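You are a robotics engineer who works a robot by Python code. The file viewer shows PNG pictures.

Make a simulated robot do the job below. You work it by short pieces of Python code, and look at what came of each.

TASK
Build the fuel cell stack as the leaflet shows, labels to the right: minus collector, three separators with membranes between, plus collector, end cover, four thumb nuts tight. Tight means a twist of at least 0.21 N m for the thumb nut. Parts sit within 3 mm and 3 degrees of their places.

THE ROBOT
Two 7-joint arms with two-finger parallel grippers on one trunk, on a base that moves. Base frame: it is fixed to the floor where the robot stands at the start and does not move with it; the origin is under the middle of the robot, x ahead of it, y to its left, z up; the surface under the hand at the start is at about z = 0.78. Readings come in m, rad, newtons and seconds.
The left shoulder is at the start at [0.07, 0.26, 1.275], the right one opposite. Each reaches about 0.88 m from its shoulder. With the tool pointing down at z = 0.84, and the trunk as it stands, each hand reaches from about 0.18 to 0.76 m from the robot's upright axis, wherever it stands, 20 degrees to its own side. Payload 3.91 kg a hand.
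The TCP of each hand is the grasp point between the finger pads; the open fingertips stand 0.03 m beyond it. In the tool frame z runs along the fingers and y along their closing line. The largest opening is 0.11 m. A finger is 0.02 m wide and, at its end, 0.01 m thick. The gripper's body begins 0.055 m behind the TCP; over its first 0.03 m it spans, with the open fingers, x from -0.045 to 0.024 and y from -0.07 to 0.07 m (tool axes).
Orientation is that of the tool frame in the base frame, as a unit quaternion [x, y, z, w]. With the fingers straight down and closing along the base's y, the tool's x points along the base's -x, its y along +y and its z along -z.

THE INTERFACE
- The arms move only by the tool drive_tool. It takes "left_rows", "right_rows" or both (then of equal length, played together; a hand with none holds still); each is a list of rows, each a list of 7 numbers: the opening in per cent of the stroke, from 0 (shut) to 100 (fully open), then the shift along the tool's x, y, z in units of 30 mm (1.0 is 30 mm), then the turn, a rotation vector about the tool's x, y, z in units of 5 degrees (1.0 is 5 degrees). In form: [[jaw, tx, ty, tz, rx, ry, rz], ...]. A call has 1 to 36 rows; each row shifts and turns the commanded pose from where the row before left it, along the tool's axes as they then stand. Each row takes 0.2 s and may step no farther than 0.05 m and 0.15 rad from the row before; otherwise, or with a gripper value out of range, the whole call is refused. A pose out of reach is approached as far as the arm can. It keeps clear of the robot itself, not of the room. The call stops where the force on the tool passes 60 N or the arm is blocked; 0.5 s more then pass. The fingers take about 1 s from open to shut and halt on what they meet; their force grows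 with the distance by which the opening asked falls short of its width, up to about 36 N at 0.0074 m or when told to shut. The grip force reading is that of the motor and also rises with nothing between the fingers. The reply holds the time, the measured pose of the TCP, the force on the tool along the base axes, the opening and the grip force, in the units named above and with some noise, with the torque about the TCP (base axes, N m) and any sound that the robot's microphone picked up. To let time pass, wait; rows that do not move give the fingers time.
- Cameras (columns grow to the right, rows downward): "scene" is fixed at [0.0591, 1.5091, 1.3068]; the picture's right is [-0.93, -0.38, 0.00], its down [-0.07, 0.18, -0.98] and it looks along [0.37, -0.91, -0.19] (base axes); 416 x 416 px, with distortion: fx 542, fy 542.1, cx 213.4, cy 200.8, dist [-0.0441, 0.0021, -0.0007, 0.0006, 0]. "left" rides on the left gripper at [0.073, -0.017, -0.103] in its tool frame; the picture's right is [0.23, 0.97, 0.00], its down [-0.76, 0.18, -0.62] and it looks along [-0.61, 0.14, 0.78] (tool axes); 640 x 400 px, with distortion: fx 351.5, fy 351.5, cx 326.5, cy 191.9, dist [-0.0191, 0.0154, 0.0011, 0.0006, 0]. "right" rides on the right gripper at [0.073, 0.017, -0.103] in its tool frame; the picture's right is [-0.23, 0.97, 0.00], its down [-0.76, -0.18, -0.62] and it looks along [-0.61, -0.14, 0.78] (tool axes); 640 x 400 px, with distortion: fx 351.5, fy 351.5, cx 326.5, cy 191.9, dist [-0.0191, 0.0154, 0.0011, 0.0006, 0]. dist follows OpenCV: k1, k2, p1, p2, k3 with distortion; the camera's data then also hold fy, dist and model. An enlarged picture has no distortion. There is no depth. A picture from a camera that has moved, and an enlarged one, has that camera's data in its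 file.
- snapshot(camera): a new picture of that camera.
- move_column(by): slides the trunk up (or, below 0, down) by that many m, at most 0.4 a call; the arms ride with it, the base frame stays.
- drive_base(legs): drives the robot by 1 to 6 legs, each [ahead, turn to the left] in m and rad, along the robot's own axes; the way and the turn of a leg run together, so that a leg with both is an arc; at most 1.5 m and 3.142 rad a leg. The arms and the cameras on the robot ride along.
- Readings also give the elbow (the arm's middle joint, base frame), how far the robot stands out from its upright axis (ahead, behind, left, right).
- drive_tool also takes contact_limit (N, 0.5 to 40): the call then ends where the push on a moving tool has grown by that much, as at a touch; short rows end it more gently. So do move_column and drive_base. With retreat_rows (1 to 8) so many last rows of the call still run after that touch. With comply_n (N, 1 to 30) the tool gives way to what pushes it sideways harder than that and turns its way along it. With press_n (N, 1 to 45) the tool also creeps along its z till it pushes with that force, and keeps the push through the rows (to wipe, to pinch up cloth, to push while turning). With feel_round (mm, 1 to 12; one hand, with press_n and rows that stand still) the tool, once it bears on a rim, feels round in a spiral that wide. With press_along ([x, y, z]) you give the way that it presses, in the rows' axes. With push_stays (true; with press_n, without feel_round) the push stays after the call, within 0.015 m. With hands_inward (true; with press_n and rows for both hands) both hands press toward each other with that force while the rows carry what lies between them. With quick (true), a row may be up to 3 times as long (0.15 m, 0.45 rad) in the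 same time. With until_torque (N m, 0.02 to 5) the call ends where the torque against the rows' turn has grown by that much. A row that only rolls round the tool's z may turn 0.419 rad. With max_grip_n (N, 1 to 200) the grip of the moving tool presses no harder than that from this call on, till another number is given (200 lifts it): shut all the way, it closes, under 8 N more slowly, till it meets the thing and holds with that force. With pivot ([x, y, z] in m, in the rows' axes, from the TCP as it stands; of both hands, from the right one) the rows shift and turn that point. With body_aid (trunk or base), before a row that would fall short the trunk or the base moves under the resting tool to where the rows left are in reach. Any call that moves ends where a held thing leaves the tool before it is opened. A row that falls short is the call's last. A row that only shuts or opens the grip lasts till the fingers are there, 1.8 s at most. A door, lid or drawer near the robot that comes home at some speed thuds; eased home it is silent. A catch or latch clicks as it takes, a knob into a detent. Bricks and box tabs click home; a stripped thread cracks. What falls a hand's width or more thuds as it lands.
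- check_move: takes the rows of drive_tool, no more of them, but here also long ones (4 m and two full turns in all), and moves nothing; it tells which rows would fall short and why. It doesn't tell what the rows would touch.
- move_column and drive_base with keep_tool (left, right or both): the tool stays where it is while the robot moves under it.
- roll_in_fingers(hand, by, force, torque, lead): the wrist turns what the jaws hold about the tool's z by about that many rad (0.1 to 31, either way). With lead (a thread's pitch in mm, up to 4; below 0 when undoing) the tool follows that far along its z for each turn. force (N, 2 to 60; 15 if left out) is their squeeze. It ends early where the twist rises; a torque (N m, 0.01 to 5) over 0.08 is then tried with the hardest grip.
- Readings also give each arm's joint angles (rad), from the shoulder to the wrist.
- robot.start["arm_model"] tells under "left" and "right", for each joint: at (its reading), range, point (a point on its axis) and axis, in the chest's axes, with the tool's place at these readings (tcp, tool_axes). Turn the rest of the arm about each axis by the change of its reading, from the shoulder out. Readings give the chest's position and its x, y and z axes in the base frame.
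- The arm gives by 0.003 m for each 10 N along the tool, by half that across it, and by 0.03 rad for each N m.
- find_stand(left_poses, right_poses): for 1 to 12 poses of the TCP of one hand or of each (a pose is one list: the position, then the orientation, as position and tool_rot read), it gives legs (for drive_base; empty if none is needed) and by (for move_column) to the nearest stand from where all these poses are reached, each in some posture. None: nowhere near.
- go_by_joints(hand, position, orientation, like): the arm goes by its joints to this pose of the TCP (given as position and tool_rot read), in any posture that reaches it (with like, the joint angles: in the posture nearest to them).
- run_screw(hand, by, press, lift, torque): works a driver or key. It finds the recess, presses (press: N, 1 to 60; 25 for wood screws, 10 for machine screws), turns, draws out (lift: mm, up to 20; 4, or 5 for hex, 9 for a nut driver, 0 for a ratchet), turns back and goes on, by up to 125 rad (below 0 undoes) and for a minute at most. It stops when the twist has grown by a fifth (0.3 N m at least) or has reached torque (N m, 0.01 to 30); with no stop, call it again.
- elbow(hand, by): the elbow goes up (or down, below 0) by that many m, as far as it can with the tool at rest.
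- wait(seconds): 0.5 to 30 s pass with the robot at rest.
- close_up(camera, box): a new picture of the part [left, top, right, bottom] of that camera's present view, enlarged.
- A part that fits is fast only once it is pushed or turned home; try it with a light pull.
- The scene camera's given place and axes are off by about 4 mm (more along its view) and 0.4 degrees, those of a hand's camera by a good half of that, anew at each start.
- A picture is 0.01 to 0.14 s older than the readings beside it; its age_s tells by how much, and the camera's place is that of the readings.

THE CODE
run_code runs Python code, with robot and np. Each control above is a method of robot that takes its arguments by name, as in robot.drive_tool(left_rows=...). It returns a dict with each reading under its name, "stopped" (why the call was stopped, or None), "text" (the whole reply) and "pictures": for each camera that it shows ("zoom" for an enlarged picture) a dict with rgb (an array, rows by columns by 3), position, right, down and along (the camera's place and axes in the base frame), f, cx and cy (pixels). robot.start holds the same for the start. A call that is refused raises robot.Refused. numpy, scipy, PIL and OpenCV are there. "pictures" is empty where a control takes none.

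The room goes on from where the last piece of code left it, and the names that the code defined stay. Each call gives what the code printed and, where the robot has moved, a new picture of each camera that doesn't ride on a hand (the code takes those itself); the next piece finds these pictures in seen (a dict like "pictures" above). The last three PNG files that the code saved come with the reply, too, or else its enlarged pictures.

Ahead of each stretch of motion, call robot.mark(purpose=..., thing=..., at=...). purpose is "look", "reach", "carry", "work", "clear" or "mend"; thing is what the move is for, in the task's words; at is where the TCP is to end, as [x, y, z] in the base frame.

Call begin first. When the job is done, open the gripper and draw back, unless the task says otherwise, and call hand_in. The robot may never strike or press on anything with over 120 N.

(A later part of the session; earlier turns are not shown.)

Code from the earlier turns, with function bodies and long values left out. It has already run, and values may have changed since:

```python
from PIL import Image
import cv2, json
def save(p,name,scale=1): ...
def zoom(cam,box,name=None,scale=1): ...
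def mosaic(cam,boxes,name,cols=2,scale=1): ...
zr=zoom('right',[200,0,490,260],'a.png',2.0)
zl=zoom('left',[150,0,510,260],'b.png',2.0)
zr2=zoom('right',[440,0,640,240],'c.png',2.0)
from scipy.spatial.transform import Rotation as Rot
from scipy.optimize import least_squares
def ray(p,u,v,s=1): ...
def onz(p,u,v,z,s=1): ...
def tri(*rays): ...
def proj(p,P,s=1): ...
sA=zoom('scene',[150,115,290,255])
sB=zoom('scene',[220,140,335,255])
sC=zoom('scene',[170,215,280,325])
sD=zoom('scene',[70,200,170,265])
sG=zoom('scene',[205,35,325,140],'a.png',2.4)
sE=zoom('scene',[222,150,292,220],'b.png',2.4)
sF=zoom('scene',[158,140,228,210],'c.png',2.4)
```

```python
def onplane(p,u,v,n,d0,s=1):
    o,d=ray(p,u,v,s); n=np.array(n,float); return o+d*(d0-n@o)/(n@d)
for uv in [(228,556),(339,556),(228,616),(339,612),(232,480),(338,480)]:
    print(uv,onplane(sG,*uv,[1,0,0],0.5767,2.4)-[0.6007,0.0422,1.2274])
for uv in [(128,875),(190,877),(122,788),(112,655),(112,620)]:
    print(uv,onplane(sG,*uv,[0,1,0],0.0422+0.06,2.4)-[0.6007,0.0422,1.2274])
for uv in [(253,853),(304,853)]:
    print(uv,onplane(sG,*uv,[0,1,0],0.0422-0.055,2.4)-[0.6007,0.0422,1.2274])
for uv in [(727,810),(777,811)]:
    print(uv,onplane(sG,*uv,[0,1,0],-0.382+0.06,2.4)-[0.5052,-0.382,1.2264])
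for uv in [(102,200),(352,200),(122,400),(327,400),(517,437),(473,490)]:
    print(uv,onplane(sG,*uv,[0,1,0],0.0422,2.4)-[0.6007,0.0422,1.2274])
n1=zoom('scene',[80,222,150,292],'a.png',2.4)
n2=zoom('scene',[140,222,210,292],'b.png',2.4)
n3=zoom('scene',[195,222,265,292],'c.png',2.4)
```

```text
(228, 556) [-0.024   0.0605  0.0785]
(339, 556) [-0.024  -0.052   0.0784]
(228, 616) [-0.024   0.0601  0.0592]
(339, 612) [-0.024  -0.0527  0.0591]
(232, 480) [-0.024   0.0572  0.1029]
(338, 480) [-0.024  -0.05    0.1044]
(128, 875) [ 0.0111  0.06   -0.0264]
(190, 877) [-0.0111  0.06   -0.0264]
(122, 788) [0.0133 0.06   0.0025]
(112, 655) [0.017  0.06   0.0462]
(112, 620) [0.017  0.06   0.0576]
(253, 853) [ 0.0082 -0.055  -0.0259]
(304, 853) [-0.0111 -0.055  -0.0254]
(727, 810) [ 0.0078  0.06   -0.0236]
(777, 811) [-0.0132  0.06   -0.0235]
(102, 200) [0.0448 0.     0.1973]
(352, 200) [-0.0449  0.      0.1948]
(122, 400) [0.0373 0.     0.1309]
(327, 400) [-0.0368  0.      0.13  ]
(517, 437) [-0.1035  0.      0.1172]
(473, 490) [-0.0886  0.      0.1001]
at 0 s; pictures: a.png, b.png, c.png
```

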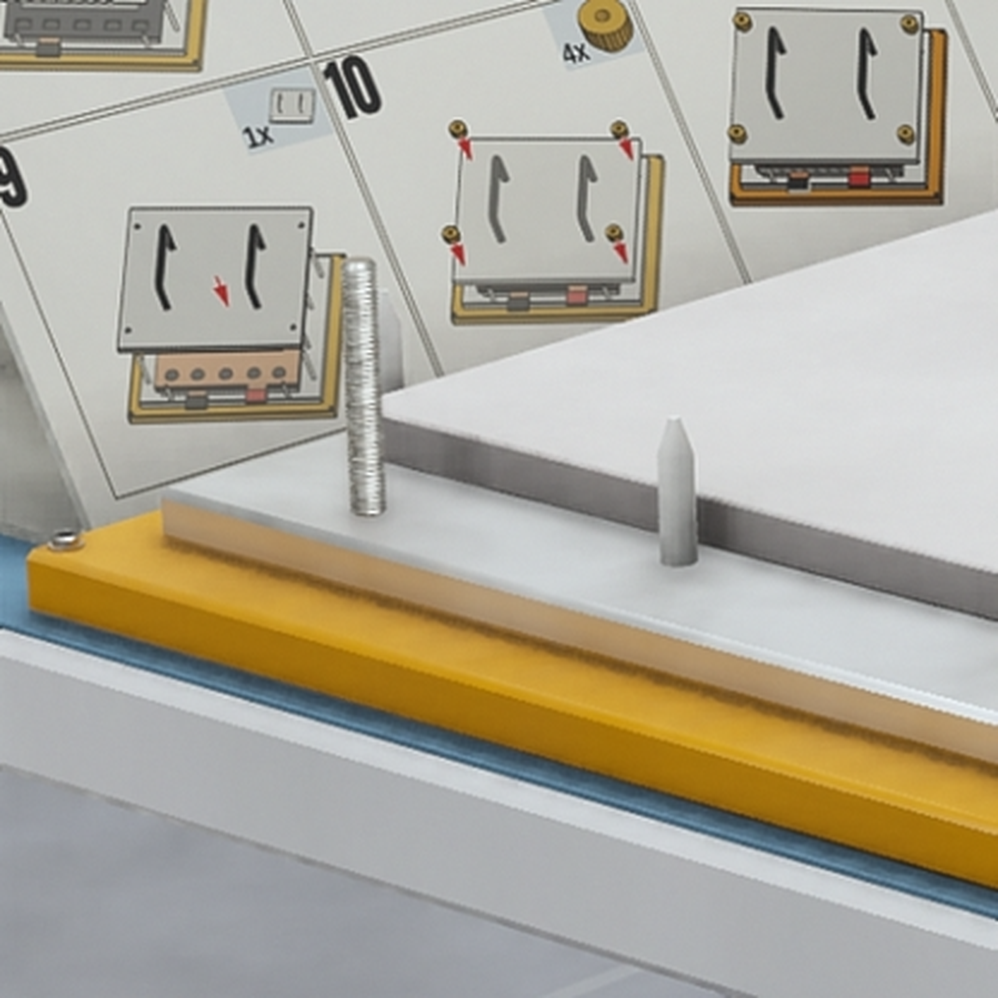

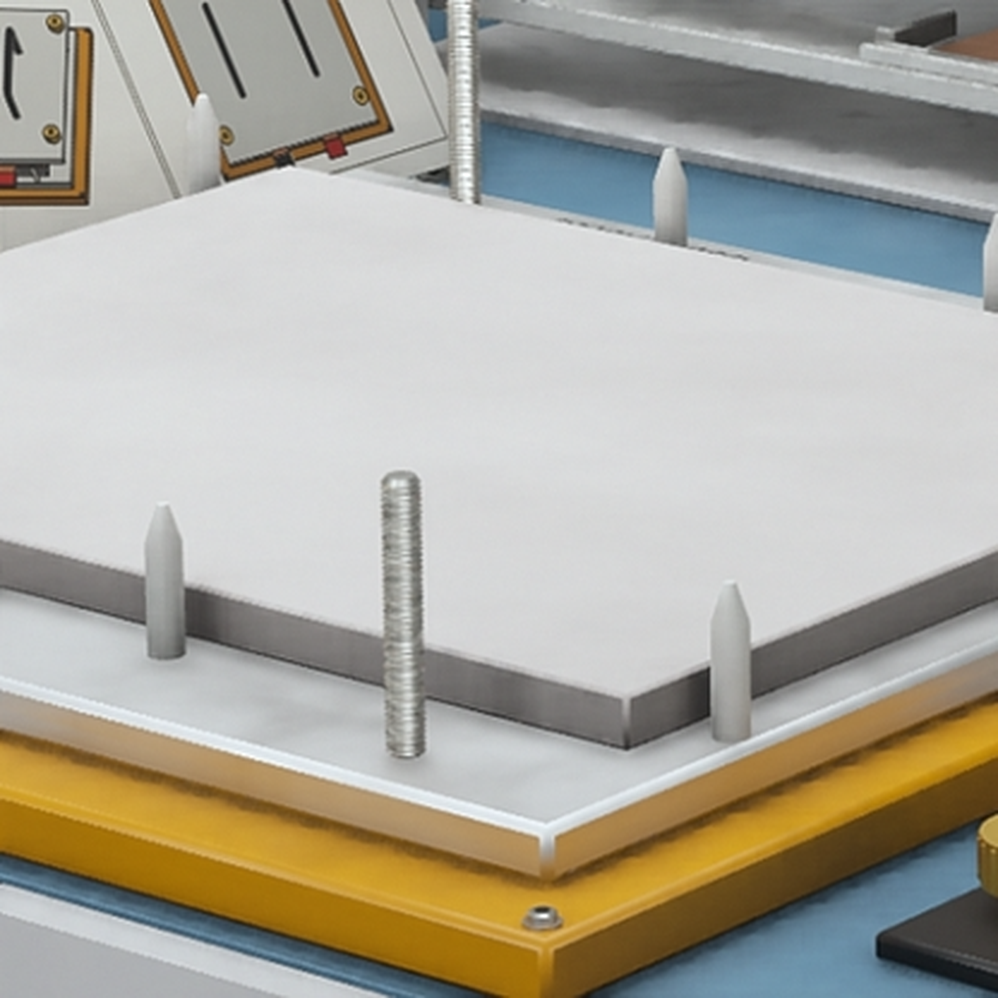

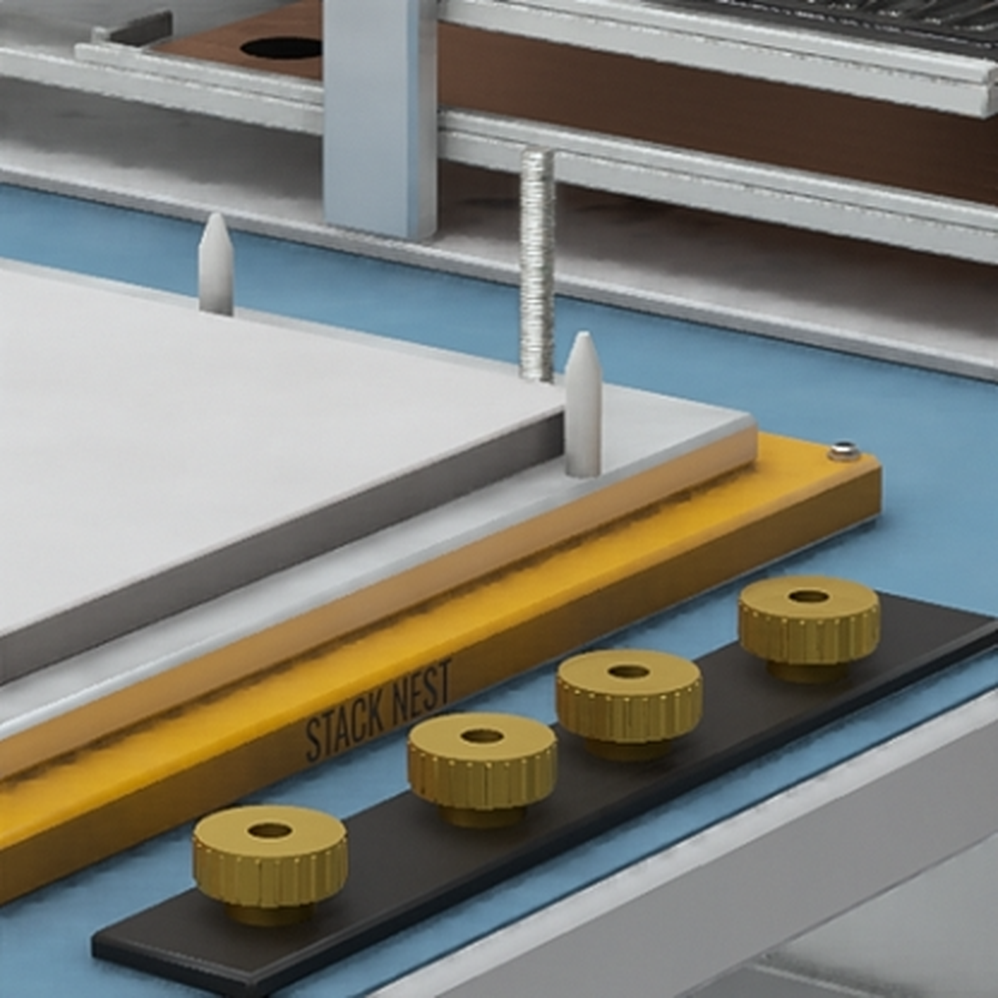

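```python
CAL={'scene':np.zeros(6),'left':np.zeros(6),'right':np.zeros(6)}
SIZE={'scene':(416,416),'left':(640,400),'right':(640,400)}
def cal(p,c=None):
    c=CAL[p['cam']] if c is None else c
    R=np.stack([p['right'],p['down'],p['along']],1)
    U,_,Vt=np.linalg.svd(R);R=U@Vt
    q=dict(p);q['position']=np.array(p['position'])+R@c[:3]
    R=R@Rot.from_rotvec(c[3:]).as_matrix()
    q['right'],q['down'],q['along']=R.T
    return q
def zoom(cam,box,name=None,scale=1):
    z=robot.close_up(camera=cam,box=[int(b) for b in box])['pictures']['zoom'];z['cam']=cam
    if name: save(z,name,scale)
    return z
def snap(cam,name=None,scale=1.5):
    z=robot.snapshot(camera=cam)['pictures'][cam];z['cam']=cam
    if name: save(z,name,scale)
    return z
for p in (sA,sB,sC,sD,sE,sF,sG,n1,n2,n3): p['cam']='scene'
zl['cam']='left';zr['cam']=zr2['cam']='right'
def zoom_at(cam,uv,k=6):
    W,H=SIZE[cam];w,h=W/k,H/k
    l=min(max(uv[0]-w/2,0),W-w);t=min(max(uv[1]-h/2,0),H-h)
    return zoom(cam,[l,t,l+w,t+h])
def tiles(items,name,k=6,half=50,T=250,cols=4):
    """items: (label,cam,P). returns list of virtual pictures whose pixel coords are those of the mosaic"""
    full={c:snap(c) for c in set(i[1] for i in items)}
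    rows=(len(items)+cols-1)//cols;M=np.zeros((rows*T,cols*T,3),np.uint8);out={}
    for n,(lab,cam,P) in enumerate(items):
        z=zoom_at(cam,proj(cal(full[cam]),P)[0],k);c=proj(cal(z),P)[0];s=T/(2*half)
        A=np.array([[s,0,T/2-s*c[0]],[0,s,T/2-s*c[1]]])
        im=cv2.warpAffine(z['rgb'],A,(T,T),flags=cv2.INTER_CUBIC)
        h=T//2
        for a,b in (((h,0),(h,12)),((h,T-12),(h,T)),((0,h),(12,h)),((T-12,h),(T,h))): cv2.line(im,a,b,(255,0,0),1)
        cv2.circle(im,(h,h),1,(255,0,0),-1)
        cv2.putText(im,lab,(3,14),0,0.5,(255,0,255),1);cv2.rectangle(im,(0,0),(T,T),(0,0,0),1)
        ox,oy=(n%cols)*T,(n//cols)*T;M[oy:oy+T,ox:ox+T]=im
        q={kk:v for kk,v in z.items() if kk!='rgb'};q['f']=z['f']*s;q['cx']=s*z['cx']+A[0,2]+ox;q['cy']=s*z['cy']+A[1,2]+oy
        out[lab]=q
    Image.fromarray(M).save(name);return out
th=np.radians(-14.6)
def RZ(a): return Rot.from_euler('z',a).as_matrix()
NC=np.array([0.810,0.0277,0])
def toN(P): return RZ(-th)@(np.array(P)-NC)
for nm,r in {'pinFL':(ray(zl,886,208,2),ray(n2,730,582,2.4)),'pinLF':(ray(zl,790,443,2),ray(n2,164,504,2.4)),'pinLB':(ray(zl,699,575,2),ray(n1,675,419,2.4)),
  'pinBR':(ray(zl,221,571,2),ray(n2,202,96,2.4)),'pinRB':(ray(zl,225,373,2),ray(n2,669,149,2.4)),'pinRF':(ray(zl,281,195,2),ray(n3,216,213,2.4)),'pinFR':(ray(zr2,1097,47,2),ray(n3,584,333,2.4)),
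  'padBR':(ray(zl,202,525,2),ray(n2,288,167,2.4)),'studFLb':(ray(zl,897,311,2),ray(n2,406,752,2.4)),'padFL':(ray(zl,897,237,2),ray(n2,626,697,2.4))}.items():
    P,e=tri(*r);print(nm,toN(P),e)
```

```text
pinFL [-0.1753  0.1103  0.8389] [1.2, 1.2]
pinLF [-0.0496  0.1394  0.8389] [1.0, 1.0]
pinLB [0.0496 0.1405 0.8395] [0.6, 0.6]
pinBR [ 0.1724 -0.1086  0.8423] [0.8, 0.8]
pinRB [ 0.0468 -0.1384  0.8415] [0.1, 0.1]
pinRF [-0.0535 -0.1382  0.8418] [0.6, 0.6]
pinFR [-0.1745 -0.1125  0.8394] [0.4, 0.4]
padBR [ 0.1625 -0.1285  0.8216] [0.8, 0.8]
studFLb [-0.1296  0.1578  0.8079] [0.3, 0.3]
padFL [-0.1634  0.1302  0.8185] [0.1, 0.1]
at 0 s; pictures: none, as the robot has not moved
```

```python
NP=dict(x=0.810,y=0.0277,th=th,zp=0.818,a=0.163,b=0.130,pu=0.174,pv=0.111,su=0.05,sv=0.139,tu=0.13,tv=0.157,hp=0.021,hs=0.045,hb=0.010)
def nest_pts(N):
    d={}
    for fn,fs in (('F',-1),('B',1)):
        for ln,ls in (('L',1),('R',-1)):
            d['pad'+fn+ln]=[fs*N['a'],ls*N['b'],0]
            d['pin'+fn+ln]=[fs*N['pu'],ls*N['pv'],N['hp']];d['pin'+fn+ln+'b']=[fs*N['pu'],ls*N['pv'],-N['hb']]
            d['pin'+ln+fn]=[fs*N['su'],ls*N['sv'],N['hp']];d['pin'+ln+fn+'b']=[fs*N['su'],ls*N['sv'],-N['hb']]
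            d['stud'+fn+ln]=[fs*N['tu'],ls*N['tv'],N['hs']];d['stud'+fn+ln+'b']=[fs*N['tu'],ls*N['tv'],-N['hb']]
    R=RZ(N['th']);o=np.array([N['x'],N['y'],N['zp']])
    return {k:R@np.array(v)+o for k,v in d.items()}
PT=nest_pts(NP)
TL=tiles([(k,'left',PT[k]) for k in 'padFL padBL padBR studFR studFL studFLb studBL studBLb pinFL pinLF pinLB pinBL pinBR pinRB pinRF'.split()],'a.png')
TR=tiles([(k,'right',PT[k]) for k in 'padFR padBL studFR studFRb studBLb pinFR pinRF pinFRb'.split()],'b.png')
TS=tiles([(k,'scene',PT[k]) for k in 'padFL padBR studFR studFL studFLb studBL studBLb studBR pinFL pinLF pinLB pinBL pinBR pinRB pinRF pinFR'.split()],'c.png',half=30)
```

```text
at 0 s; pictures: a.png, b.png, c.png
```

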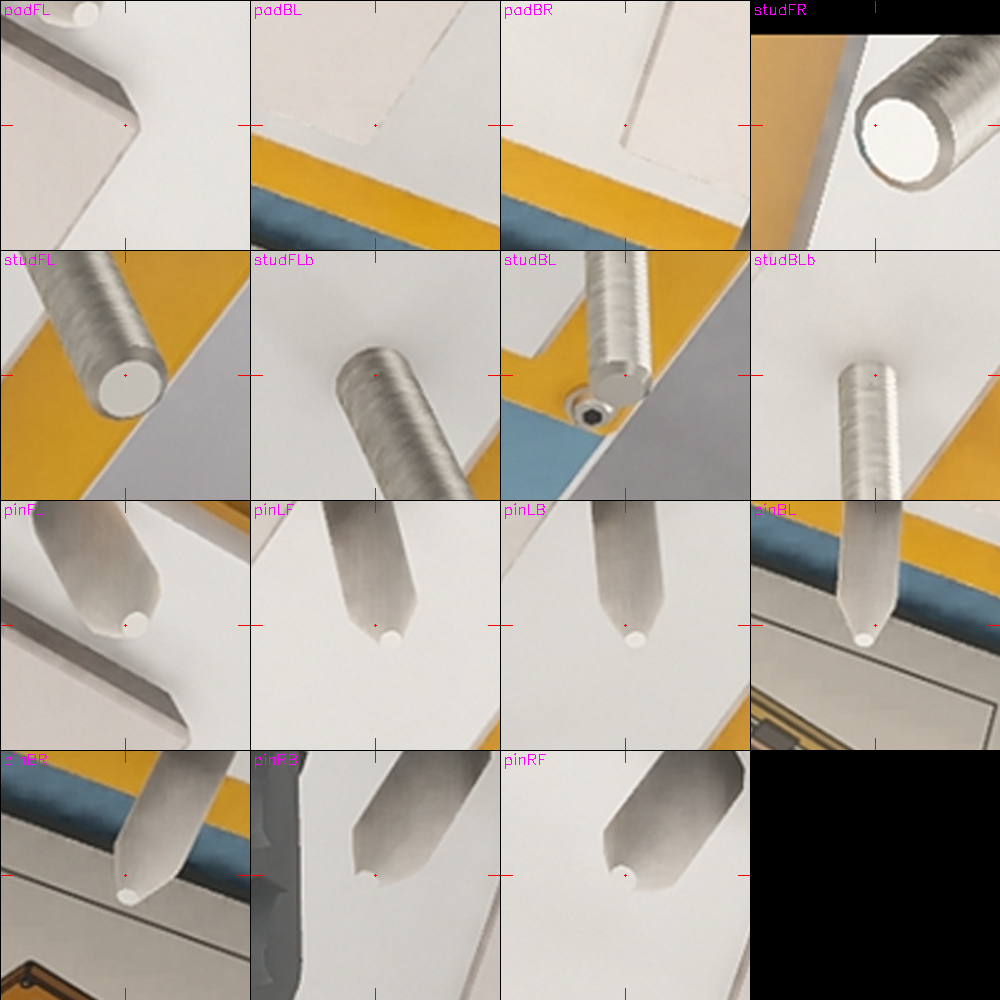

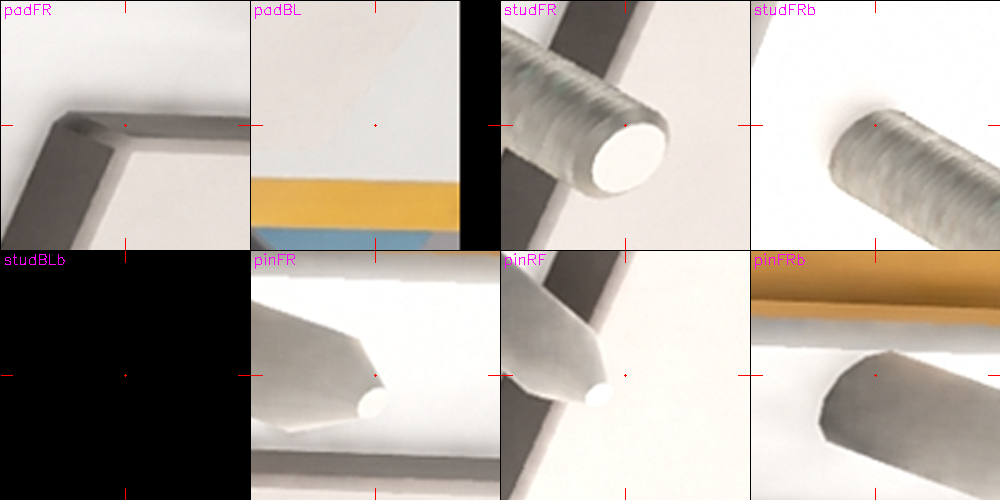

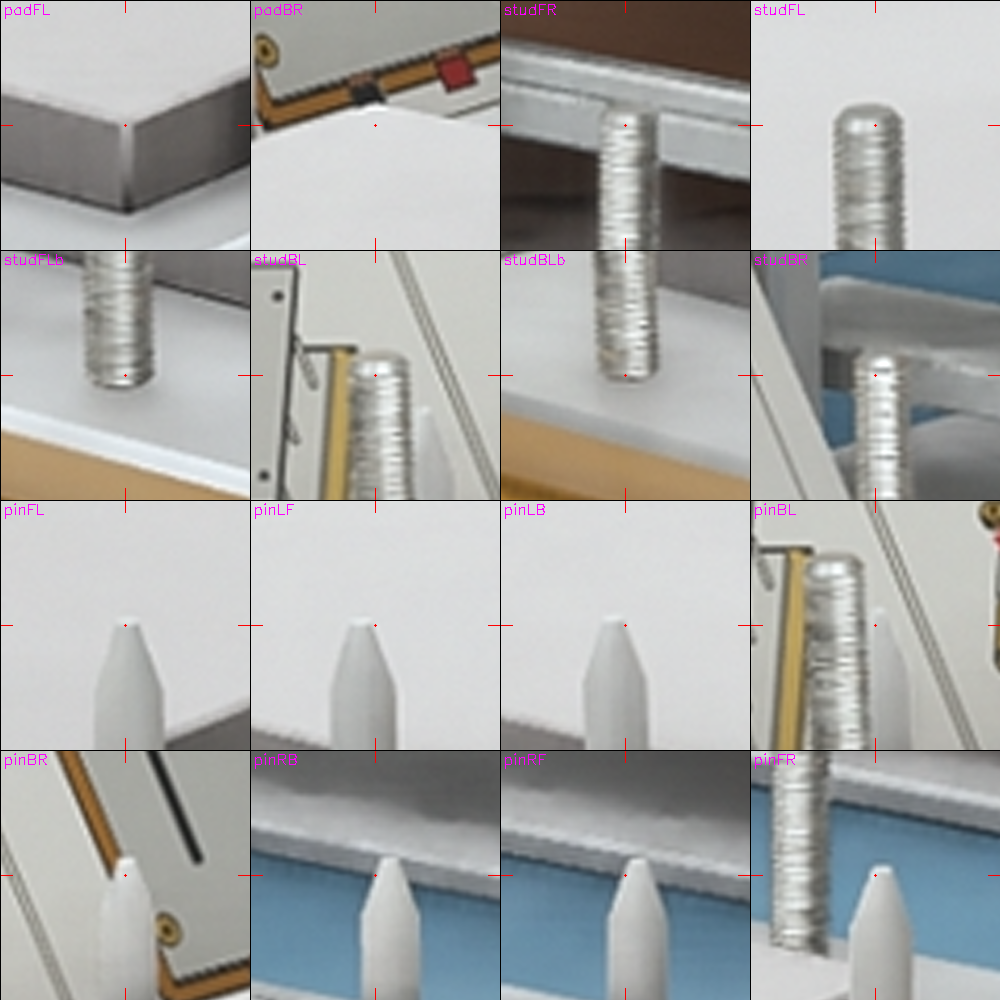

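```python
OBS=[]
def addobs(T,d):
    for k,uv in d.items(): OBS.append((k.split(':')[0],T[k],uv))
addobs(TL,dict(padFL=(138,130),padBL=(366,145),padBR=(623,148),studFR=(901,142),studFL=(130,389),studBL=(623,387),pinFL=(135,624),pinLF=(391,640),pinLB=(636,639),pinBL=(864,639),pinBR=(127,897),pinRB=(367,882),pinRF=(622,879)))
addobs(TR,dict(padFR=(124,148),studFR=(629,158),pinFR=(372,403),pinRF=(599,395)))
addobs(TS,dict(padFL=(127,122),padBR=(372,103),studFR=(629,108),studFL=(869,108),studFLb=(120,377),studBL=(379,355),studBLb=(628,372),studBR=(880,351),pinFL=(129,620),pinLF=(361,621),pinLB=(613,620),pinBL=(879,610),pinBR=(125,859),pinRB=(389,860),pinRF=(638,861),pinFR=(882,869)))
# rack
U=np.array([np.cos(th),np.sin(th),0]);V=np.array([-np.sin(th),np.cos(th),0]);Z=np.array([0,0,1.])
def uvz(u,v,z): return U*u+V*v+Z*z
def touv(P): P=np.array(P);return np.array([P@U,P@V,P[2]])
SP={}
for i in range(7):
    SP['s%dR'%i]=uvz(0.665+(i-4)*0.028,-0.360,0.962+(i-4)*0.036);SP['s%dL'%i]=uvz(0.668+(i-4)*0.028,-0.095,0.961+(i-4)*0.036)
TR2=tiles([(k,'right',SP[k]) for k in 's2R s2L s3R s3L s4R s4L s5R s5L s6R s6L'.split()],'a.png',half=70)
TS2=tiles([(k,'scene',SP[k]) for k in SP],'b.png',half=40)
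def pose(r,h): return np.array(r[h+'_position']),Rot.from_quat(r[h+'_tool_rot']).as_matrix()
FT={}
for h in ('left','right'):
    p,R=pose(robot.start,h)
    for xn,xs in (('p',1),('m',-1)):
        for yn,ys in (('p',1),('m',-1)):
            FT['f'+h[0]+xn+yn]=p+R@np.array([0.01*xs,0.055*ys,0.03])
TF=tiles([(k+':h',{'l':'left','r':'right'}[k[1]],FT[k]) for k in FT]+[(k+':s','scene',FT[k]) for k in FT],'c.png',half=70)
```

```text
at 0 s; pictures: a.png, b.png, c.png
```

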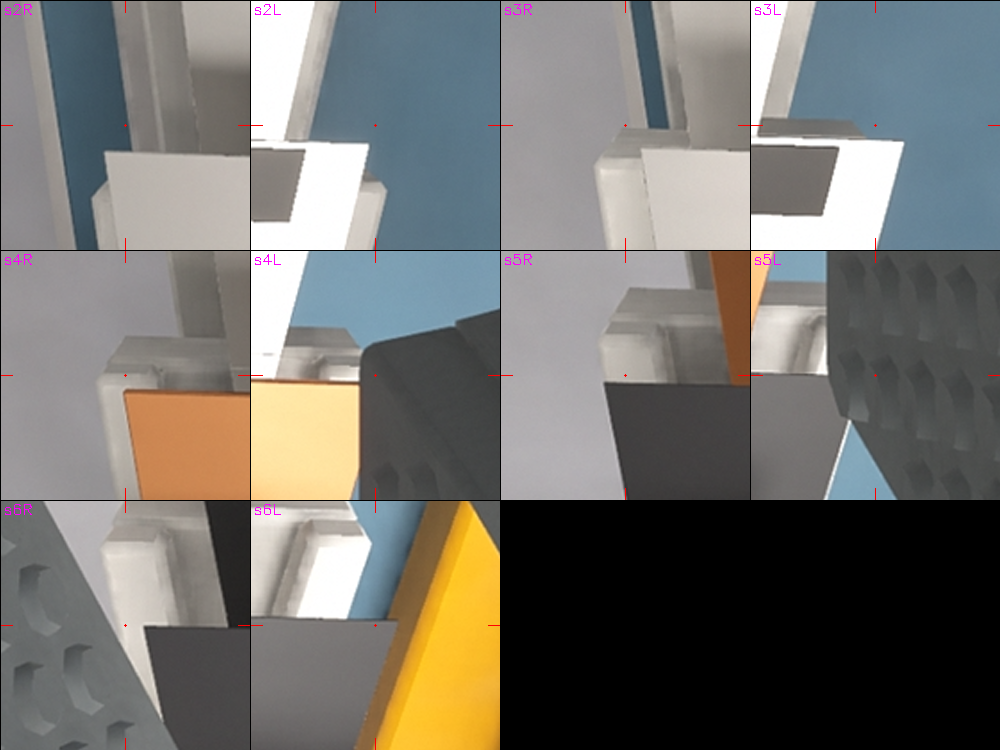

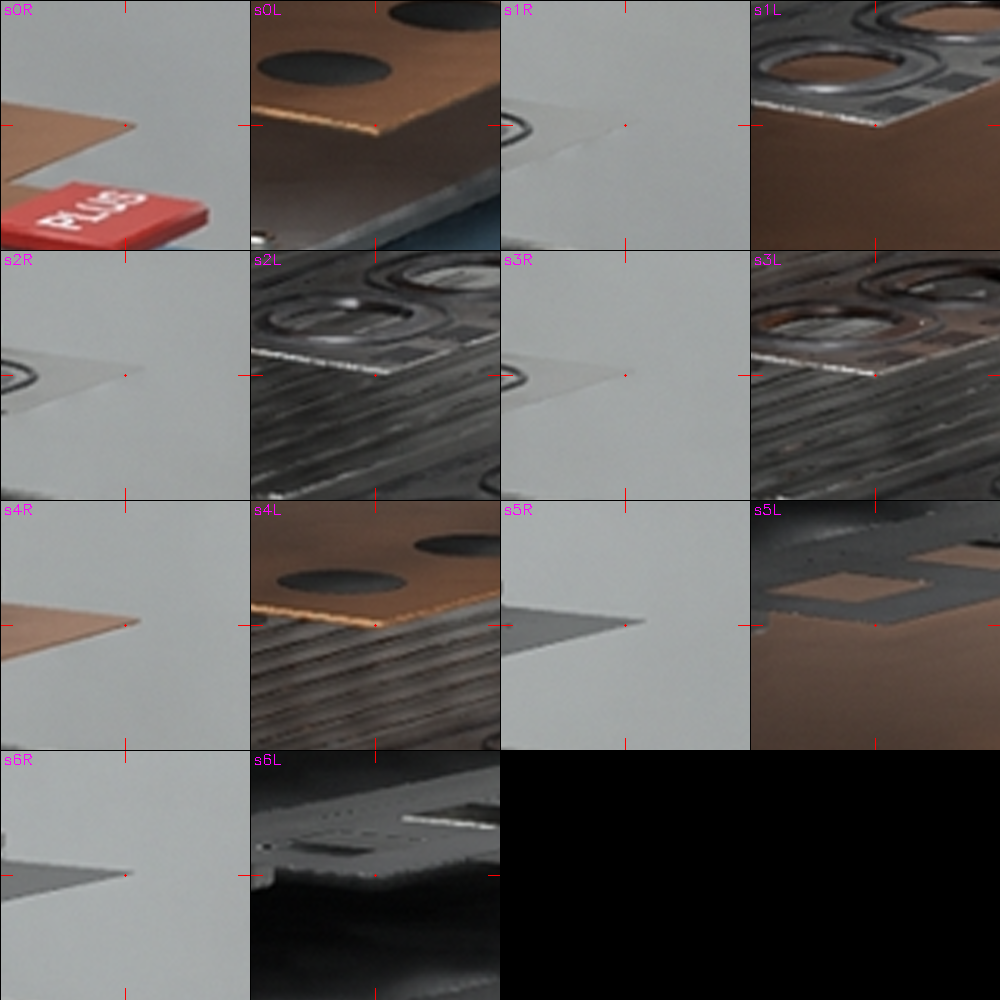

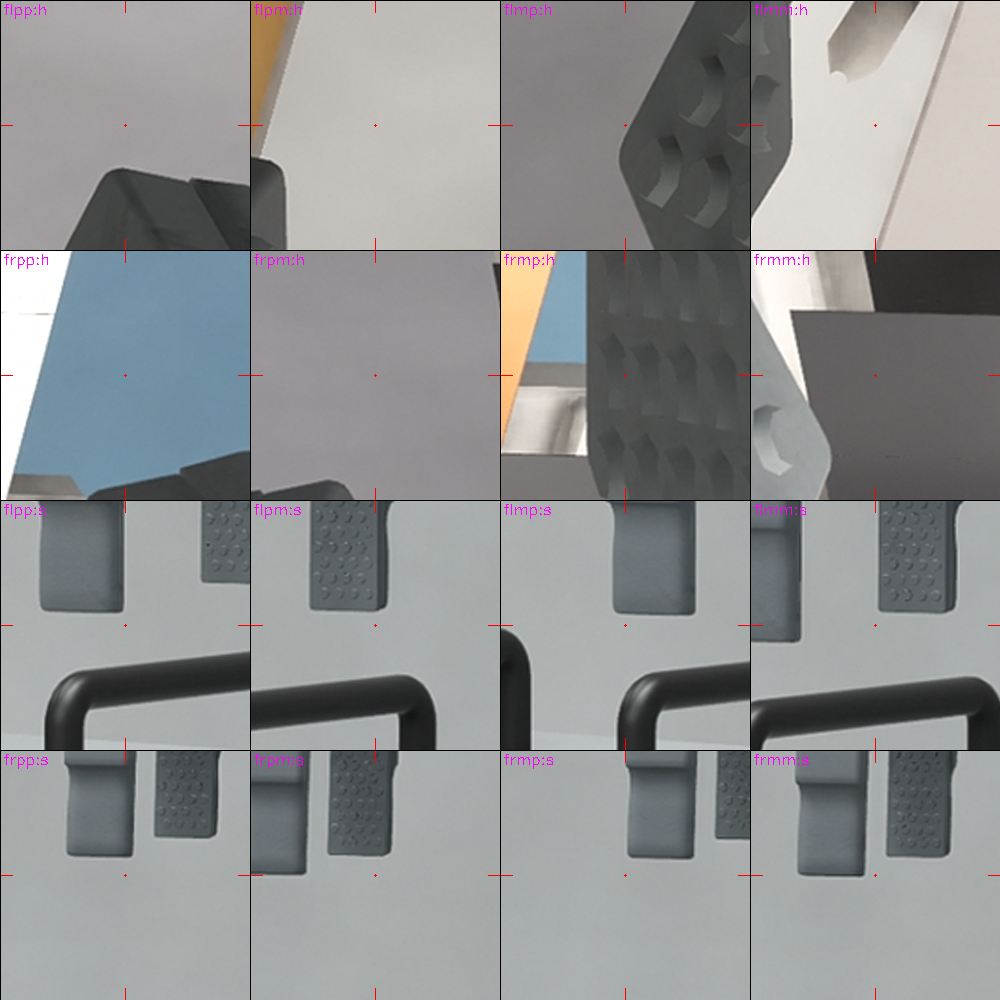

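```python
addobs(TR2,dict(s2R=(105,152),s2L=(368,143),s3R=(642,149),s3L=(904,142),s4R=(125,392),s5R=(604,383),s6R=(144,626),s6L=(398,621)))
addobs(TS2,dict(s0R=(138,125),s0L=(381,131),s1R=(639,121),s1L=(884,124),s2R=(147,368),s2L=(389,372),s3R=(638,372),s3L=(877,373),s4R=(143,620),s4L=(381,624),s5R=(648,621),s5L=(889,626),s6R=(137,872),s6L=(376,879)))
addobs(TF,{'flpp:h':(110,165),'flpm:h':(286,161),'flmp:h':(615,160),'flmm:h':(792,152),'frpp:h':(87,490),'frpm:h':(343,476),'frmp:h':(588,465),'frmm:h':(835,455),
 'flpp:s':(125,609),'flpm:s':(377,611),'flmm:s':(879,611),'frpp:s':(133,855),'frpm:s':(385,856),'frmm:s':(886,856)})
PAR=dict(NP);PAR.update(fz=0.03,fw=0.01,fy=0.055,W=0.266,z4=0.961,dz=0.036)
for i in range(7): PAR.update({'u%d'%i:0.667+(i-4)*0.028,'v%d'%i:-0.228,'a%d'%i:0.0})
for c in CAL:
    for j in range(6): PAR[c+str(j)]=0.0
PRI={'fz':(0.03,0.002),'fw':(0.01,0.0004),'fy':(0.055,0.0005)}
for c,(st,sr) in {'scene':(0.004,0.006),'left':(0.002,0.004),'right':(0.002,0.004)}.items():
    for j in range(6): PRI[c+str(j)]=(0,(st*(1.6 if j==2 else 1)) if j<3 else sr)
for i in range(7): PRI['v%d'%i]=(-0.228,0.004);PRI['a%d'%i]=(0,0.02)
EXTRA=[]
def allpts(Q):
    d=nest_pts(Q)
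    for i in range(7):
        c=uvz(Q['u%d'%i],Q['v%d'%i],Q['z4']+(i-4)*Q['dz']);w=RZ(Q['a%d'%i])@V*Q['W']/2
        d['s%dL'%i]=c+w;d['s%dR'%i]=c-w
    for h in ('left','right'):
        p,R=pose(robot.start,h)
        for xn,xs in (('p',1),('m',-1)):
            for yn,ys in (('p',1),('m',-1)): d['f'+h[0]+xn+yn]=p+R@np.array([Q['fw']*xs,Q['fy']*ys,Q['fz']])
    for f in EXTRA: d.update(f(Q))
    return d
def ba(verbose=True):
    keys=list(PAR)
    def res(x,show=False):
        Q=dict(zip(keys,x));d=allpts(Q);r=[]
        C={c:np.array([Q[c+str(j)] for j in range(6)]) for c in CAL}
        for k,p,uv in OBS:
            q=cal(p,C[p['cam']]);dist=(d[k]-q['position'])@q['along']
            e=(proj(q,d[k])[0]-uv)/p['f']*dist
            if show and np.linalg.norm(e)>0.0005: print(k,p['cam'],e*1000)
            r+=list(e/0.0003)
        for k,(m,s) in PRI.items(): r.append((Q[k]-m)/s)
        return np.array(r)
    s=least_squares(res,[PAR[k] for k in keys],x_scale=0.001,loss='soft_l1',f_scale=2)
    sd=np.sqrt(np.diag(np.linalg.pinv(s.jac.T@s.jac)))
    res(s.x,verbose);PAR.update(zip(keys,s.x))
    for c in CAL: CAL[c]=np.array([PAR[c+str(j)] for j in range(6)])
    if verbose: print('; '.join('%s %.4f±%.4f'%(k,v,e) for k,v,e in zip(keys,s.x,sd)))
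ba();print(np.degrees(PAR['th']),touv([PAR['x'],PAR['y'],0]))
```

```text
studBL left [-0.3151  0.3975]
padBR scene [0.561  0.2113]
s3L scene [-0.138   0.6063]
flpm scene [ 0.2717 -0.6134]
flmm scene [ 0.1482 -0.5977]
frpp scene [-0.1252  0.6607]
x 0.8090±0.0007; y 0.0318±0.0007; th -0.2573±0.0012; zp 0.8183±0.0017; a 0.1641±0.0004; b 0.1292±0.0003; pu 0.1748±0.0004; pv 0.1098±0.0003; su 0.0500±0.0002; sv 0.1399±0.0003; tu 0.1298±0.0003; tv 0.1558±0.0003; hp 0.0204±0.0002; hs 0.0454±0.0003; hb 0.0115±0.0003; fz 0.0289±0.0014; fw 0.0098±0.0001; fy 0.0554±0.0002; W 0.2689±0.0005; z4 0.9580±0.0015; dz 0.0357±0.0001; u0 0.5511±0.0008; v0 -0.2185±0.0014; a0 -0.0019±0.0021; u1 0.5809±0.0008; v1 -0.2229±0.0014; a1 -0.0016±0.0021; u2 0.6091±0.0004; v2 -0.2260±0.0006; a2 -0.0049±0.0015; u3 0.6372±0.0004; v3 -0.2221±0.0005; a3 -0.0055±0.0015; u4 0.6653±0.0005; v4 -0.2243±0.0005; a4 -0.0065±0.0020; u5 0.6929±0.0005; v5 -0.2263±0.0005; a5 -0.0053±0.0020; u6 0.7212±0.0005; v6 -0.2226±0.0004; a6 -0.0055±0.0018; scene0 0.0068±0.0015; scene1 -0.0043±0.0016; scene2 0.0039±0.0034; scene3 -0.0043±0.0005; scene4 -0.0047±0.0010; scene5 0.0005±0.0006; left0 0.0011±0.0003; left1 -0.0010±0.0009; left2 0.0017±0.0012; left3 0.0010±0.0008; left4 0.0037±0.0018; left5 0.0019±0.0010; right0 0.0005±0.0003; right1 -0.0027±0.0009; right2 -0.0022±0.0012; right3 0.0015±0.0012; right4 0.0058±0.0016; right5 0.0005±0.0011
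-14.739493853230995 [0.7749 0.2347 0.    ]
at 0 s; pictures: none, as the robot has not moved
```

```python
AM=robot.start['arm_model']
def rodr(a,t):
    K=np.array([[0,-a[2],a[1]],[a[2],0,-a[0]],[-a[1],a[0],0]]);return np.eye(3)+np.sin(t)*K+(1-np.cos(t))*K@K
AMn={h:{k:np.array(v,float) for k,v in AM[h].items()} for h in AM}
for h in AMn: AMn[h]['axis']/=np.linalg.norm(AMn[h]['axis'],axis=1)[:,None]
def fk(h,q):
    m=AMn[h];R=np.eye(3);t=np.zeros(3);pts=[];ax=[]
    for i in range(7):
        pts.append(R@m['point'][i]+t);ax.append(R@m['axis'][i])
        Ri=rodr(m['axis'][i],q[i]-m['at'][i]);t=R@(m['point'][i]-Ri@m['point'][i])+t;R=R@Ri
    return R@m['tcp']+t,R@m['tool_axes'].T,np.array(pts),np.array(ax)
def ik(h,p,R,q0,it=60,center=0.0):
    q=np.array(q0,float);rg=AMn[h]['range'];mid=rg.mean(1);hw=(rg[:,1]-rg[:,0])/2
    for k in range(it):
        pp,RR,pts,ax=fk(h,q);e=np.r_[p-pp,0.3*Rot.from_matrix(R@RR.T).as_rotvec()]
        if np.linalg.norm(e)<2e-4 and (center==0 or k>12): break
        J=np.r_[np.cross(ax,pp-pts).T,0.3*ax.T];Ji=J.T@np.linalg.inv(J@J.T+1e-4*np.eye(6))
        dq=Ji@e
        if center and k<=10: dq+=(np.eye(7)-Ji@J)@(-center*((q-mid)/hw)**5)
        dq*=min(1,0.4/np.abs(dq).max());q=np.clip(q+dq,rg[:,0]+0.03,rg[:,1]-0.03)
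    return q,np.linalg.norm(e)
rng=np.random.default_rng(0)
def iks(h,p,R,n=30):
    rg=AMn[h]['range'];out=[]
    for _ in range(n):
        q,e=ik(h,p,R,rng.uniform(rg[:,0],rg[:,1]))
        if e<1e-3: out.append(q)
    return out
def Rh(pitch=0,up=1,yaw=0,roll=0):
    z=U*np.cos(pitch)-Z*np.sin(pitch);y=(Z*np.cos(pitch)+U*np.sin(pitch))*up
    return RZ(yaw)@np.stack([np.cross(y,z),y,z],1)@RZ(roll)
def pq(p,R): return list(map(float,p))+list(map(float,Rot.from_matrix(R).as_quat()))
for h in ('left','right'):
    p,R,pts,ax=fk(h,np.zeros(7));print(h,p,R,pts,ax,sep='\n')
for up in (1,-1):
    poses=[pq(uvz(0.725,-0.223,1.03),Rh(0,up)),pq(uvz(0.555,-0.223,0.815),Rh(0,up)),pq(uvz(0.26,-0.223,0.83),Rh(0,up)),pq(uvz(0.38,-0.223,1.04),Rh(0,up)),pq(uvz(0.45,0.1,0.95),Rh(0,up)),pq(uvz(0.61,0.235,0.86),Rh(0.12,up)),pq(uvz(0.61,0.235,0.92),Rh(0,up))]
    for h in ('right','left'):
        try: print(up,h,robot.find_stand(**{h+'_poses':poses})['text'])
        except Exception as e: print(e)
```

```text
left
[ 0.07    0.2603 -0.8779]
[[-1.      0.      0.0005]
 [ 0.      1.     -0.0001]
 [-0.0005 -0.0001 -1.    ]]
[[ 0.0698  0.188   0.0001]
 [ 0.0697  0.2604  0.0001]
 [ 0.0698  0.2603 -0.1134]
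 [ 0.1008  0.2603 -0.3783]
 [ 0.0699  0.2603 -0.6103]
 [ 0.0698  0.2603 -0.6879]
 [ 0.0699  0.2603 -0.7429]]
[[ 0.     -1.      0.0002]
 [ 1.      0.      0.0003]
 [-0.0002  0.0002  1.    ]
 [ 0.0001 -1.      0.0002]
 [ 1.     -0.      0.0003]
 [-0.     -1.      0.0001]
 [-0.0005  0.0001  1.    ]]
right
[ 0.07   -0.2601 -0.8779]
[[-1.     -0.      0.0002]
 [-0.      1.     -0.0003]
 [-0.0001 -0.0003 -1.    ]]
[[ 0.0698 -0.1876  0.0001]
 [ 0.0698 -0.2599  0.0001]
 [ 0.0698 -0.2599 -0.1134]
 [ 0.1008 -0.2599 -0.3783]
 [ 0.0698 -0.26   -0.6104]
 [ 0.0699 -0.26   -0.6879]
 [ 0.0699 -0.26   -0.7429]]
[[ 0.     -1.      0.0002]
 [-1.     -0.     -0.0001]
 [ 0.0001 -0.0002 -1.    ]
 [ 0.     -1.      0.0002]
 [-1.     -0.     -0.0001]
 [ 0.     -1.      0.0002]
 [ 0.0002 -0.0003 -1.    ]]
1 right legs: [[0.0, 1.107], [0.1677, 0.0], [0.0, -1.107]]
by: 0.0
1 left legs: [[0.0, -1.571], [0.375, 0.0], [0.0, 1.571]]
by: 0.0
-1 right legs: [[0.0, 1.107], [0.1677, 0.0], [0.0, -1.107]]
by: 0.0
-1 left legs: [[0.0, -1.571], [0.375, 0.0], [0.0, 1.571]]
by: 0.0
at 0 s; pictures: scene
```

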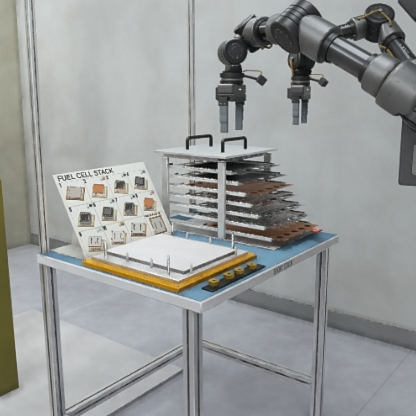

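```python
import time
def sheet_path(i,up):
    u0=PAR['u%d'%i];z0=PAR['z4']+(i-4)*PAR['dz'];zc=max(z0,0.93)
    W=[(u0,-0.223,z0,0),(u0-0.32,-0.223,z0+0.01,0),(u0-0.30,-0.223,zc+0.01,0),(max(u0-0.30,0.36),0.09,zc,0),(0.605,0.235,0.92,0),(0.605,0.235,0.855,0.11),(0.56,0.235,0.86,0.11)]
    out=[]
    for a,b in zip(W[:-1],W[1:]):
        n=max(1,int(np.linalg.norm(np.subtract(a,b)[:3])/0.08+0.99))
        for t in np.arange(n)/n:
            w=np.array(a)*(1-t)+np.array(b)*t;out.append((uvz(*w[:3]),Rh(w[3],up)))
    return out
def to_chest(st,p,R):
    Rc=RZ(st[2]);return Rc.T@(p-np.array([st[0],st[1],st[3]])),Rc.T@R
def margin(h,q):
    rg=AMn[h]['range'];m=np.minimum(q-rg[:,0],rg[:,1]-q);m[3]=min(q[3]-0.35,rg[3,1]-q[3]);return m.min()
def eval_path(h,st,path,n=6):
    best=(-9,None)
    for q in iks(h,*to_chest(st,*path[0]),n):
        sc=9;qs=[]
        for p,R in path:
            q,e=ik(h,*to_chest(st,p,R),q,it=30,center=0.3);qs.append(q)
            if e>1e-3: sc=-1;break
            pts=fk(h,q)[2];cl=min(np.hypot(*pts[k][:2]) for k in (3,4,5))
            sc=min(sc,margin(h,q),(cl-0.2)*5)
        if sc>best[0]: best=(sc,qs)
    return best
# cheap screen on wrist distance
cands=[]
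pp=sheet_path(0,1)+sheet_path(6,1)
Wr=np.array([p-0.19*R[:,2] for p,R in pp])
for x in np.arange(-0.2,0.21,0.05):
  for y in np.arange(-0.05,0.26,0.05):
    for hd in np.radians([-15,0,10,20,30,45]):
      for zt in (1.05,1.15,1.2,1.276):
        sh=np.array([x,y,zt])+RZ(hd)@[0.07,-0.26,0];d=np.linalg.norm(Wr-sh,axis=1);cl=np.hypot(*(Wr[:,:2]-[x,y]).T).min()
        if d.max()<0.665 and d.min()>0.30 and cl>0.22: cands.append((round(x,2),round(y,2),round(hd,2),zt,round(d.min(),2),round(d.max(),3),round(cl,2)))
print(len(cands))
cands.sort(key=lambda c:np.hypot(c[0],2*c[1]))
t=time.time()
for c in cands[:40]:
    print(np.array(c),[round(eval_path('right',c,sheet_path(i,1))[0],2) for i in (0,6)])
    if time.time()-t>100: break
```

```text
40
[-0.2    0.05   0.79   1.276  0.3    0.622  0.33 ] [-1, -1]
[-0.15   0.1    0.35   1.276  0.31   0.654  0.31 ] [-1, np.float64(0.1)]
[-0.2    0.1    0.52   1.276  0.33   0.654  0.35 ] [-1, np.float64(0.05)]
[-0.2    0.1    0.79   1.276  0.31   0.607  0.35 ] [-1, np.float64(-0.13)]
[-0.05   0.15   0.     1.276  0.3    0.64   0.26 ] [np.float64(-0.08), np.float64(0.08)]
[-0.1    0.15   0.17   1.276  0.31   0.638  0.3  ] [np.float64(0.13), np.float64(0.11)]
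[-0.15   0.15   0.35   1.276  0.32   0.637  0.34 ] [np.float64(-0.09), np.float64(0.12)]
[-0.15   0.15   0.52   1.276  0.3    0.603  0.34 ] [np.float64(0.04), np.float64(-0.02)]
[-0.2    0.15   0.52   1.276  0.33   0.639  0.38 ] [np.float64(0.19), np.float64(0.16)]
[-0.2    0.15   0.79   1.276  0.32   0.619  0.38 ] [-1, -1]
[-0.     0.2   -0.26   1.276  0.32   0.64   0.24 ] [np.float64(-0.12), np.float64(0.09)]
[-0.05   0.2    0.     1.276  0.31   0.623  0.28 ] [np.float64(0.06), np.float64(0.11)]
[-0.1    0.2    0.     1.276  0.34   0.66   0.33 ] [-1, np.float64(0.16)]
[-0.1    0.2    0.17   1.276  0.32   0.623  0.33 ] [np.float64(0.25), np.float64(0.13)]
[-0.15   0.2    0.     1.2    0.31   0.657  0.37 ] [np.float64(0.1), np.float64(0.19)]
[-0.15   0.2    0.17   1.276  0.35   0.66   0.37 ] [np.float64(0.23), np.float64(0.23)]
[-0.15   0.2    0.35   1.276  0.33   0.624  0.37 ] [np.float64(0.17), np.float64(0.17)]
[-0.15   0.2    0.52   1.276  0.31   0.613  0.37 ] [-1, np.float64(-0.02)]
[-0.2    0.2    0.17   1.2    0.32   0.658  0.41 ] [np.float64(0.13), np.float64(0.22)]
[-0.2    0.2    0.35   1.2    0.31   0.625  0.41 ] [np.float64(0.09), np.float64(0.13)]
[-0.2    0.2    0.35   1.276  0.36   0.662  0.41 ] [np.float64(0.22), np.float64(0.27)]
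[-0.2    0.2    0.52   1.276  0.34   0.639  0.41 ] [np.float64(0.03), np.float64(0.15)]
[-0.2    0.2    0.79   1.276  0.33   0.647  0.41 ] [-1, -1]
[-0.     0.25  -0.26   1.276  0.33   0.627  0.28 ] [np.float64(0.08), np.float64(0.18)]
[-0.05   0.25  -0.26   1.2    0.31   0.629  0.31 ] [np.float64(0.1), np.float64(0.14)]
[-0.05   0.25  -0.26   1.276  0.37   0.665  0.31 ] [np.float64(0.06), np.float64(0.07)]
[-0.05   0.25   0.     1.276  0.32   0.612  0.31 ] [np.float64(0.22), np.float64(0.14)]
[ 0.05   0.25  -0.26   1.276  0.3    0.595  0.25 ] [np.float64(-0.02), -1]
[-0.1    0.25   0.     1.2    0.31   0.618  0.35 ] [np.float64(0.09), np.float64(0.1)]
[-0.1    0.25   0.     1.276  0.36   0.648  0.35 ] [np.float64(0.25), np.float64(0.26)]
[-0.1    0.25   0.17   1.276  0.33   0.623  0.35 ] [np.float64(0.19), np.float64(0.16)]
[-0.1    0.25   0.35   1.276  0.31   0.618  0.35 ] [np.float64(-0.05), np.float64(0.06)]
[-0.15   0.25   0.     1.2    0.33   0.659  0.4  ] [-1, np.float64(0.24)]
[-0.15   0.25   0.17   1.2    0.31   0.632  0.4  ] [np.float64(0.11), np.float64(0.13)]
[-0.15   0.25   0.17   1.276  0.36   0.657  0.4  ] [np.float64(0.25), np.float64(0.28)]
[-0.15   0.25   0.35   1.276  0.34   0.64   0.4  ] [np.float64(0.07), np.float64(0.16)]
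[-0.15   0.25   0.52   1.276  0.32   0.641  0.4  ] [-1, np.float64(0.03)]
[-0.15   0.25   0.79   1.276  0.31   0.659  0.4  ] [-1, np.float64(-0.14)]
[-0.2    0.25   0.35   1.2    0.32   0.653  0.44 ] [np.float64(0.12), np.float64(0.16)]
[-0.2    0.25   0.52   1.2    0.31   0.644  0.44 ] [np.float64(-0.06), np.float64(0.1)]
at 0 s; pictures: none, as the robot has not moved
```

```python
def rel_rows(p0,R0,poses,jaw):
    rows=[]
    for k,(p,R) in enumerate(poses):
        j=jaw[k] if hasattr(jaw,'__len__') else jaw
        rows.append([float(j)]+list(map(float,R0.T@(p-p0)/0.03))+list(map(float,Rot.from_matrix(R0.T@R).as_rotvec()/np.radians(5))))
        p0,R0=p,R
    return rows
def key_path(i,up):
    u0=PAR['u%d'%i];z0=PAR['z4']+(i-4)*PAR['dz'];zc=max(z0,0.93)
    W=[(u0-0.08,-0.223,z0,0),(u0,-0.223,z0,0),(u0-0.33,-0.223,z0+0.01,0),(u0-0.31,-0.2,zc+0.01,0),(max(u0-0.31,0.36),0.09,zc,0),(0.605,0.235,0.92,0),(0.605,0.235,0.86,0.12),(0.55,0.235,0.865,0.12)]
    return [(uvz(*w[:3]),Rh(w[3],up)) for w in W]
p0,R0=pose(robot.start,'right')
for st in [(-0.1,0.25,0,0),(-0.1,0.2,0.17,0),(-0.15,0.25,0.17,0),(-0.2,0.2,0.35,0),(-0.1,0.3,0,0),(-0.05,0.3,-0.1,0)]:
  for up in (1,-1):
    for i in (4,0):
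        ps=[to_chest(st,*x) for x in key_path(i,up)]
        r=robot.check_move(right_rows=rel_rows(p0,R0,ps,20));print(st,up,i,r['text'][:420])
print(r.keys())
```

```text
(-0.1, 0.25, 0, 0) 1 4 right hand would fall short: row 1, 2, 3, 4, 5, 6, 7, 8 (row 1: joint 1, 7 at its end (1 is at the shoulder); short by 0.087 m and 0.524 rad; another posture of the arm reaches the last pose; with body_aid the robot looks for a place from which the rows are in reach)
(-0.1, 0.25, 0, 0) 1 0 right hand would fall short: row 1, 2, 3, 4, 5, 6, 7, 8 (row 1: joint 1 at its end (1 is at the shoulder); short by 0.16 m and 0.785 rad; another posture of the arm reaches the last pose; with body_aid the robot looks for a place from which the rows are in reach)
(-0.1, 0.25, 0, 0) -1 4 right hand would fall short: row 1, 2, 3, 4, 5, 6, 7, 8 (row 1: joint 1 at its end (1 is at the shoulder); short by 0.077 m and 0.401 rad; another posture of the arm reaches the last pose; with body_aid the robot looks for a place from which the rows are in reach)
(-0.1, 0.25, 0, 0) -1 0 right hand would fall short: row 1, 2, 3, 4, 5, 6, 7, 8 (row 1: joint 1 at its end (1 is at the shoulder); short by 0.165 m and 0.716 rad; another posture of the arm reaches the last pose; with body_aid the robot looks for a place from which the rows are in reach)
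(-0.1, 0.2, 0.17, 0) 1 4 every row is in reach
(-0.1, 0.2, 0.17, 0) 1 0 every row is in reach
(-0.1, 0.2, 0.17, 0) -1 4 right hand would fall short: row 1, 2, 3, 4, 5, 6, 7, 8 (row 1: joint 1 at its end (1 is at the shoulder); short by 0.079 m and 0.367 rad; another posture of the arm reaches the last pose; with body_aid the robot looks for a place from which the rows are in reach)
(-0.1, 0.2, 0.17, 0) -1 0 right hand would fall short: row 1, 2, 3, 4, 5, 6, 7, 8 (row 1: joint 1, 2 at its end (1 is at the shoulder); short by 0.203 m and 0.785 rad; another posture of the arm reaches the last pose; with body_aid the robot looks for a place from which the rows are in reach)
(-0.15, 0.25, 0.17, 0) 1 4 every row is in reach
(-0.15, 0.25, 0.17, 0) 1 0 every row is in reach
(-0.15, 0.25, 0.17, 0) -1 4 right hand would fall short: row 1, 2, 3, 4, 5, 6, 7, 8 (row 1: joint 1 at its end (1 is at the shoulder); short by 0.077 m and 0.332 rad; another posture of the arm reaches the last pose; with body_aid the robot looks for a place from which the rows are in reach)
(-0.15, 0.25, 0.17, 0) -1 0 right hand would fall short: row 1, 2, 3, 4, 5, 6, 7, 8 (row 1: joint 1 at its end (1 is at the shoulder); short by 0.171 m and 0.628 rad; another posture of the arm reaches the last pose; with body_aid the robot looks for a place from which the rows are in reach)
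(-0.2, 0.2, 0.35, 0) 1 4 every row is in reach
(-0.2, 0.2, 0.35, 0) 1 0 every row is in reach
(-0.2, 0.2, 0.35, 0) -1 4 right hand would fall short: row 1, 2, 3, 4, 5, 6, 7, 8 (row 1: joint 1 at its end (1 is at the shoulder); short by 0.069 m and 0.279 rad; another posture of the arm reaches the last pose; with body_aid the robot looks for a place from which the rows are in reach)
(-0.2, 0.2, 0.35, 0) -1 0 right hand would fall short: row 1, 2, 3, 4, 5, 6, 7, 8 (row 1: joint 1 at its end (1 is at the shoulder); short by 0.177 m and 0.593 rad; another posture of the arm reaches the last pose; with body_aid the robot looks for a place from which the rows are in reach)
(-0.1, 0.3, 0, 0) 1 4 right hand would fall short: row 1, 2, 3, 4, 5, 6, 7, 8 (row 1: joint 1, 7 at its end (1 is at the shoulder); short by 0.097 m and 0.541 rad; another posture of the arm reaches the last pose; with body_aid the robot looks for a place from which the rows are in reach)
(-0.1, 0.3, 0, 0) 1 0 right hand would fall short: row 1, 2, 3, 4, 5 (row 1: joint 1 at its end (1 is at the shoulder); short by 0.164 m and 0.768 rad; another posture of the arm reaches the last pose; with body_aid the robot looks for a place from which the rows are in reach)
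(-0.1, 0.3, 0, 0) -1 4 right hand would fall short: row 1, 2, 3, 4, 5, 6, 7, 8 (row 1: joint 1 at its end (1 is at the shoulder); short by 0.083 m and 0.401 rad; another posture of the arm reaches the last pose; with body_aid the robot looks for a place from which the rows are in reach)
(-0.1, 0.3, 0, 0) -1 0 right hand would fall short: row 1, 2, 3, 4, 5, 6, 7, 8 (row 1: joint 1 at its end (1 is at the shoulder); short by 0.169 m and 0.681 rad; another posture of the arm reaches the last pose; with body_aid the robot looks for a place from which the rows are in reach)
(-0.05, 0.3, -0.1, 0) 1 4 right hand would fall short: row 1, 2, 3, 4, 5, 6, 7, 8 (row 1: joint 1, 7 at its end (1 is at the shoulder); short by 0.09 m and 0.524 rad; another posture of the arm reaches the last pose; with body_aid the robot looks for a place from which the rows are in reach)
(-0.05, 0.3, -0.1, 0) 1 0 right hand would fall short: row 1, 2, 3, 4, 5, 6, 7, 8 (row 1: joint 1 at its end (1 is at the shoulder); short by 0.159 m and 0.768 rad; another posture of the arm reaches the last pose; with body_aid the robot looks for a place from which the rows are in reach)
(-0.05, 0.3, -0.1, 0) -1 4 right hand would fall short: row 1, 2, 3, 4, 5, 6, 7, 8 (row 1: joint 1 at its end (1 is at the shoulder); short by 0.081 m and 0.436 rad; another posture of the arm reaches the last pose; with body_aid the robot looks for a place from which the rows are in reach)
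(-0.05, 0.3, -0.1, 0) -1 0 right hand would fall short: row 1, 2, 3, 4, 5, 6, 7, 8 (row 1: joint 1 at its end (1 is at the shoulder); short by 0.168 m and 0.733 rad; another posture of the arm reaches the last pose; with body_aid the robot looks for a place from which the rows are in reach)
dict_keys(['stopped', 'text', 'right hand would fall short', 'pictures'])
at 0 s; pictures: scene
```

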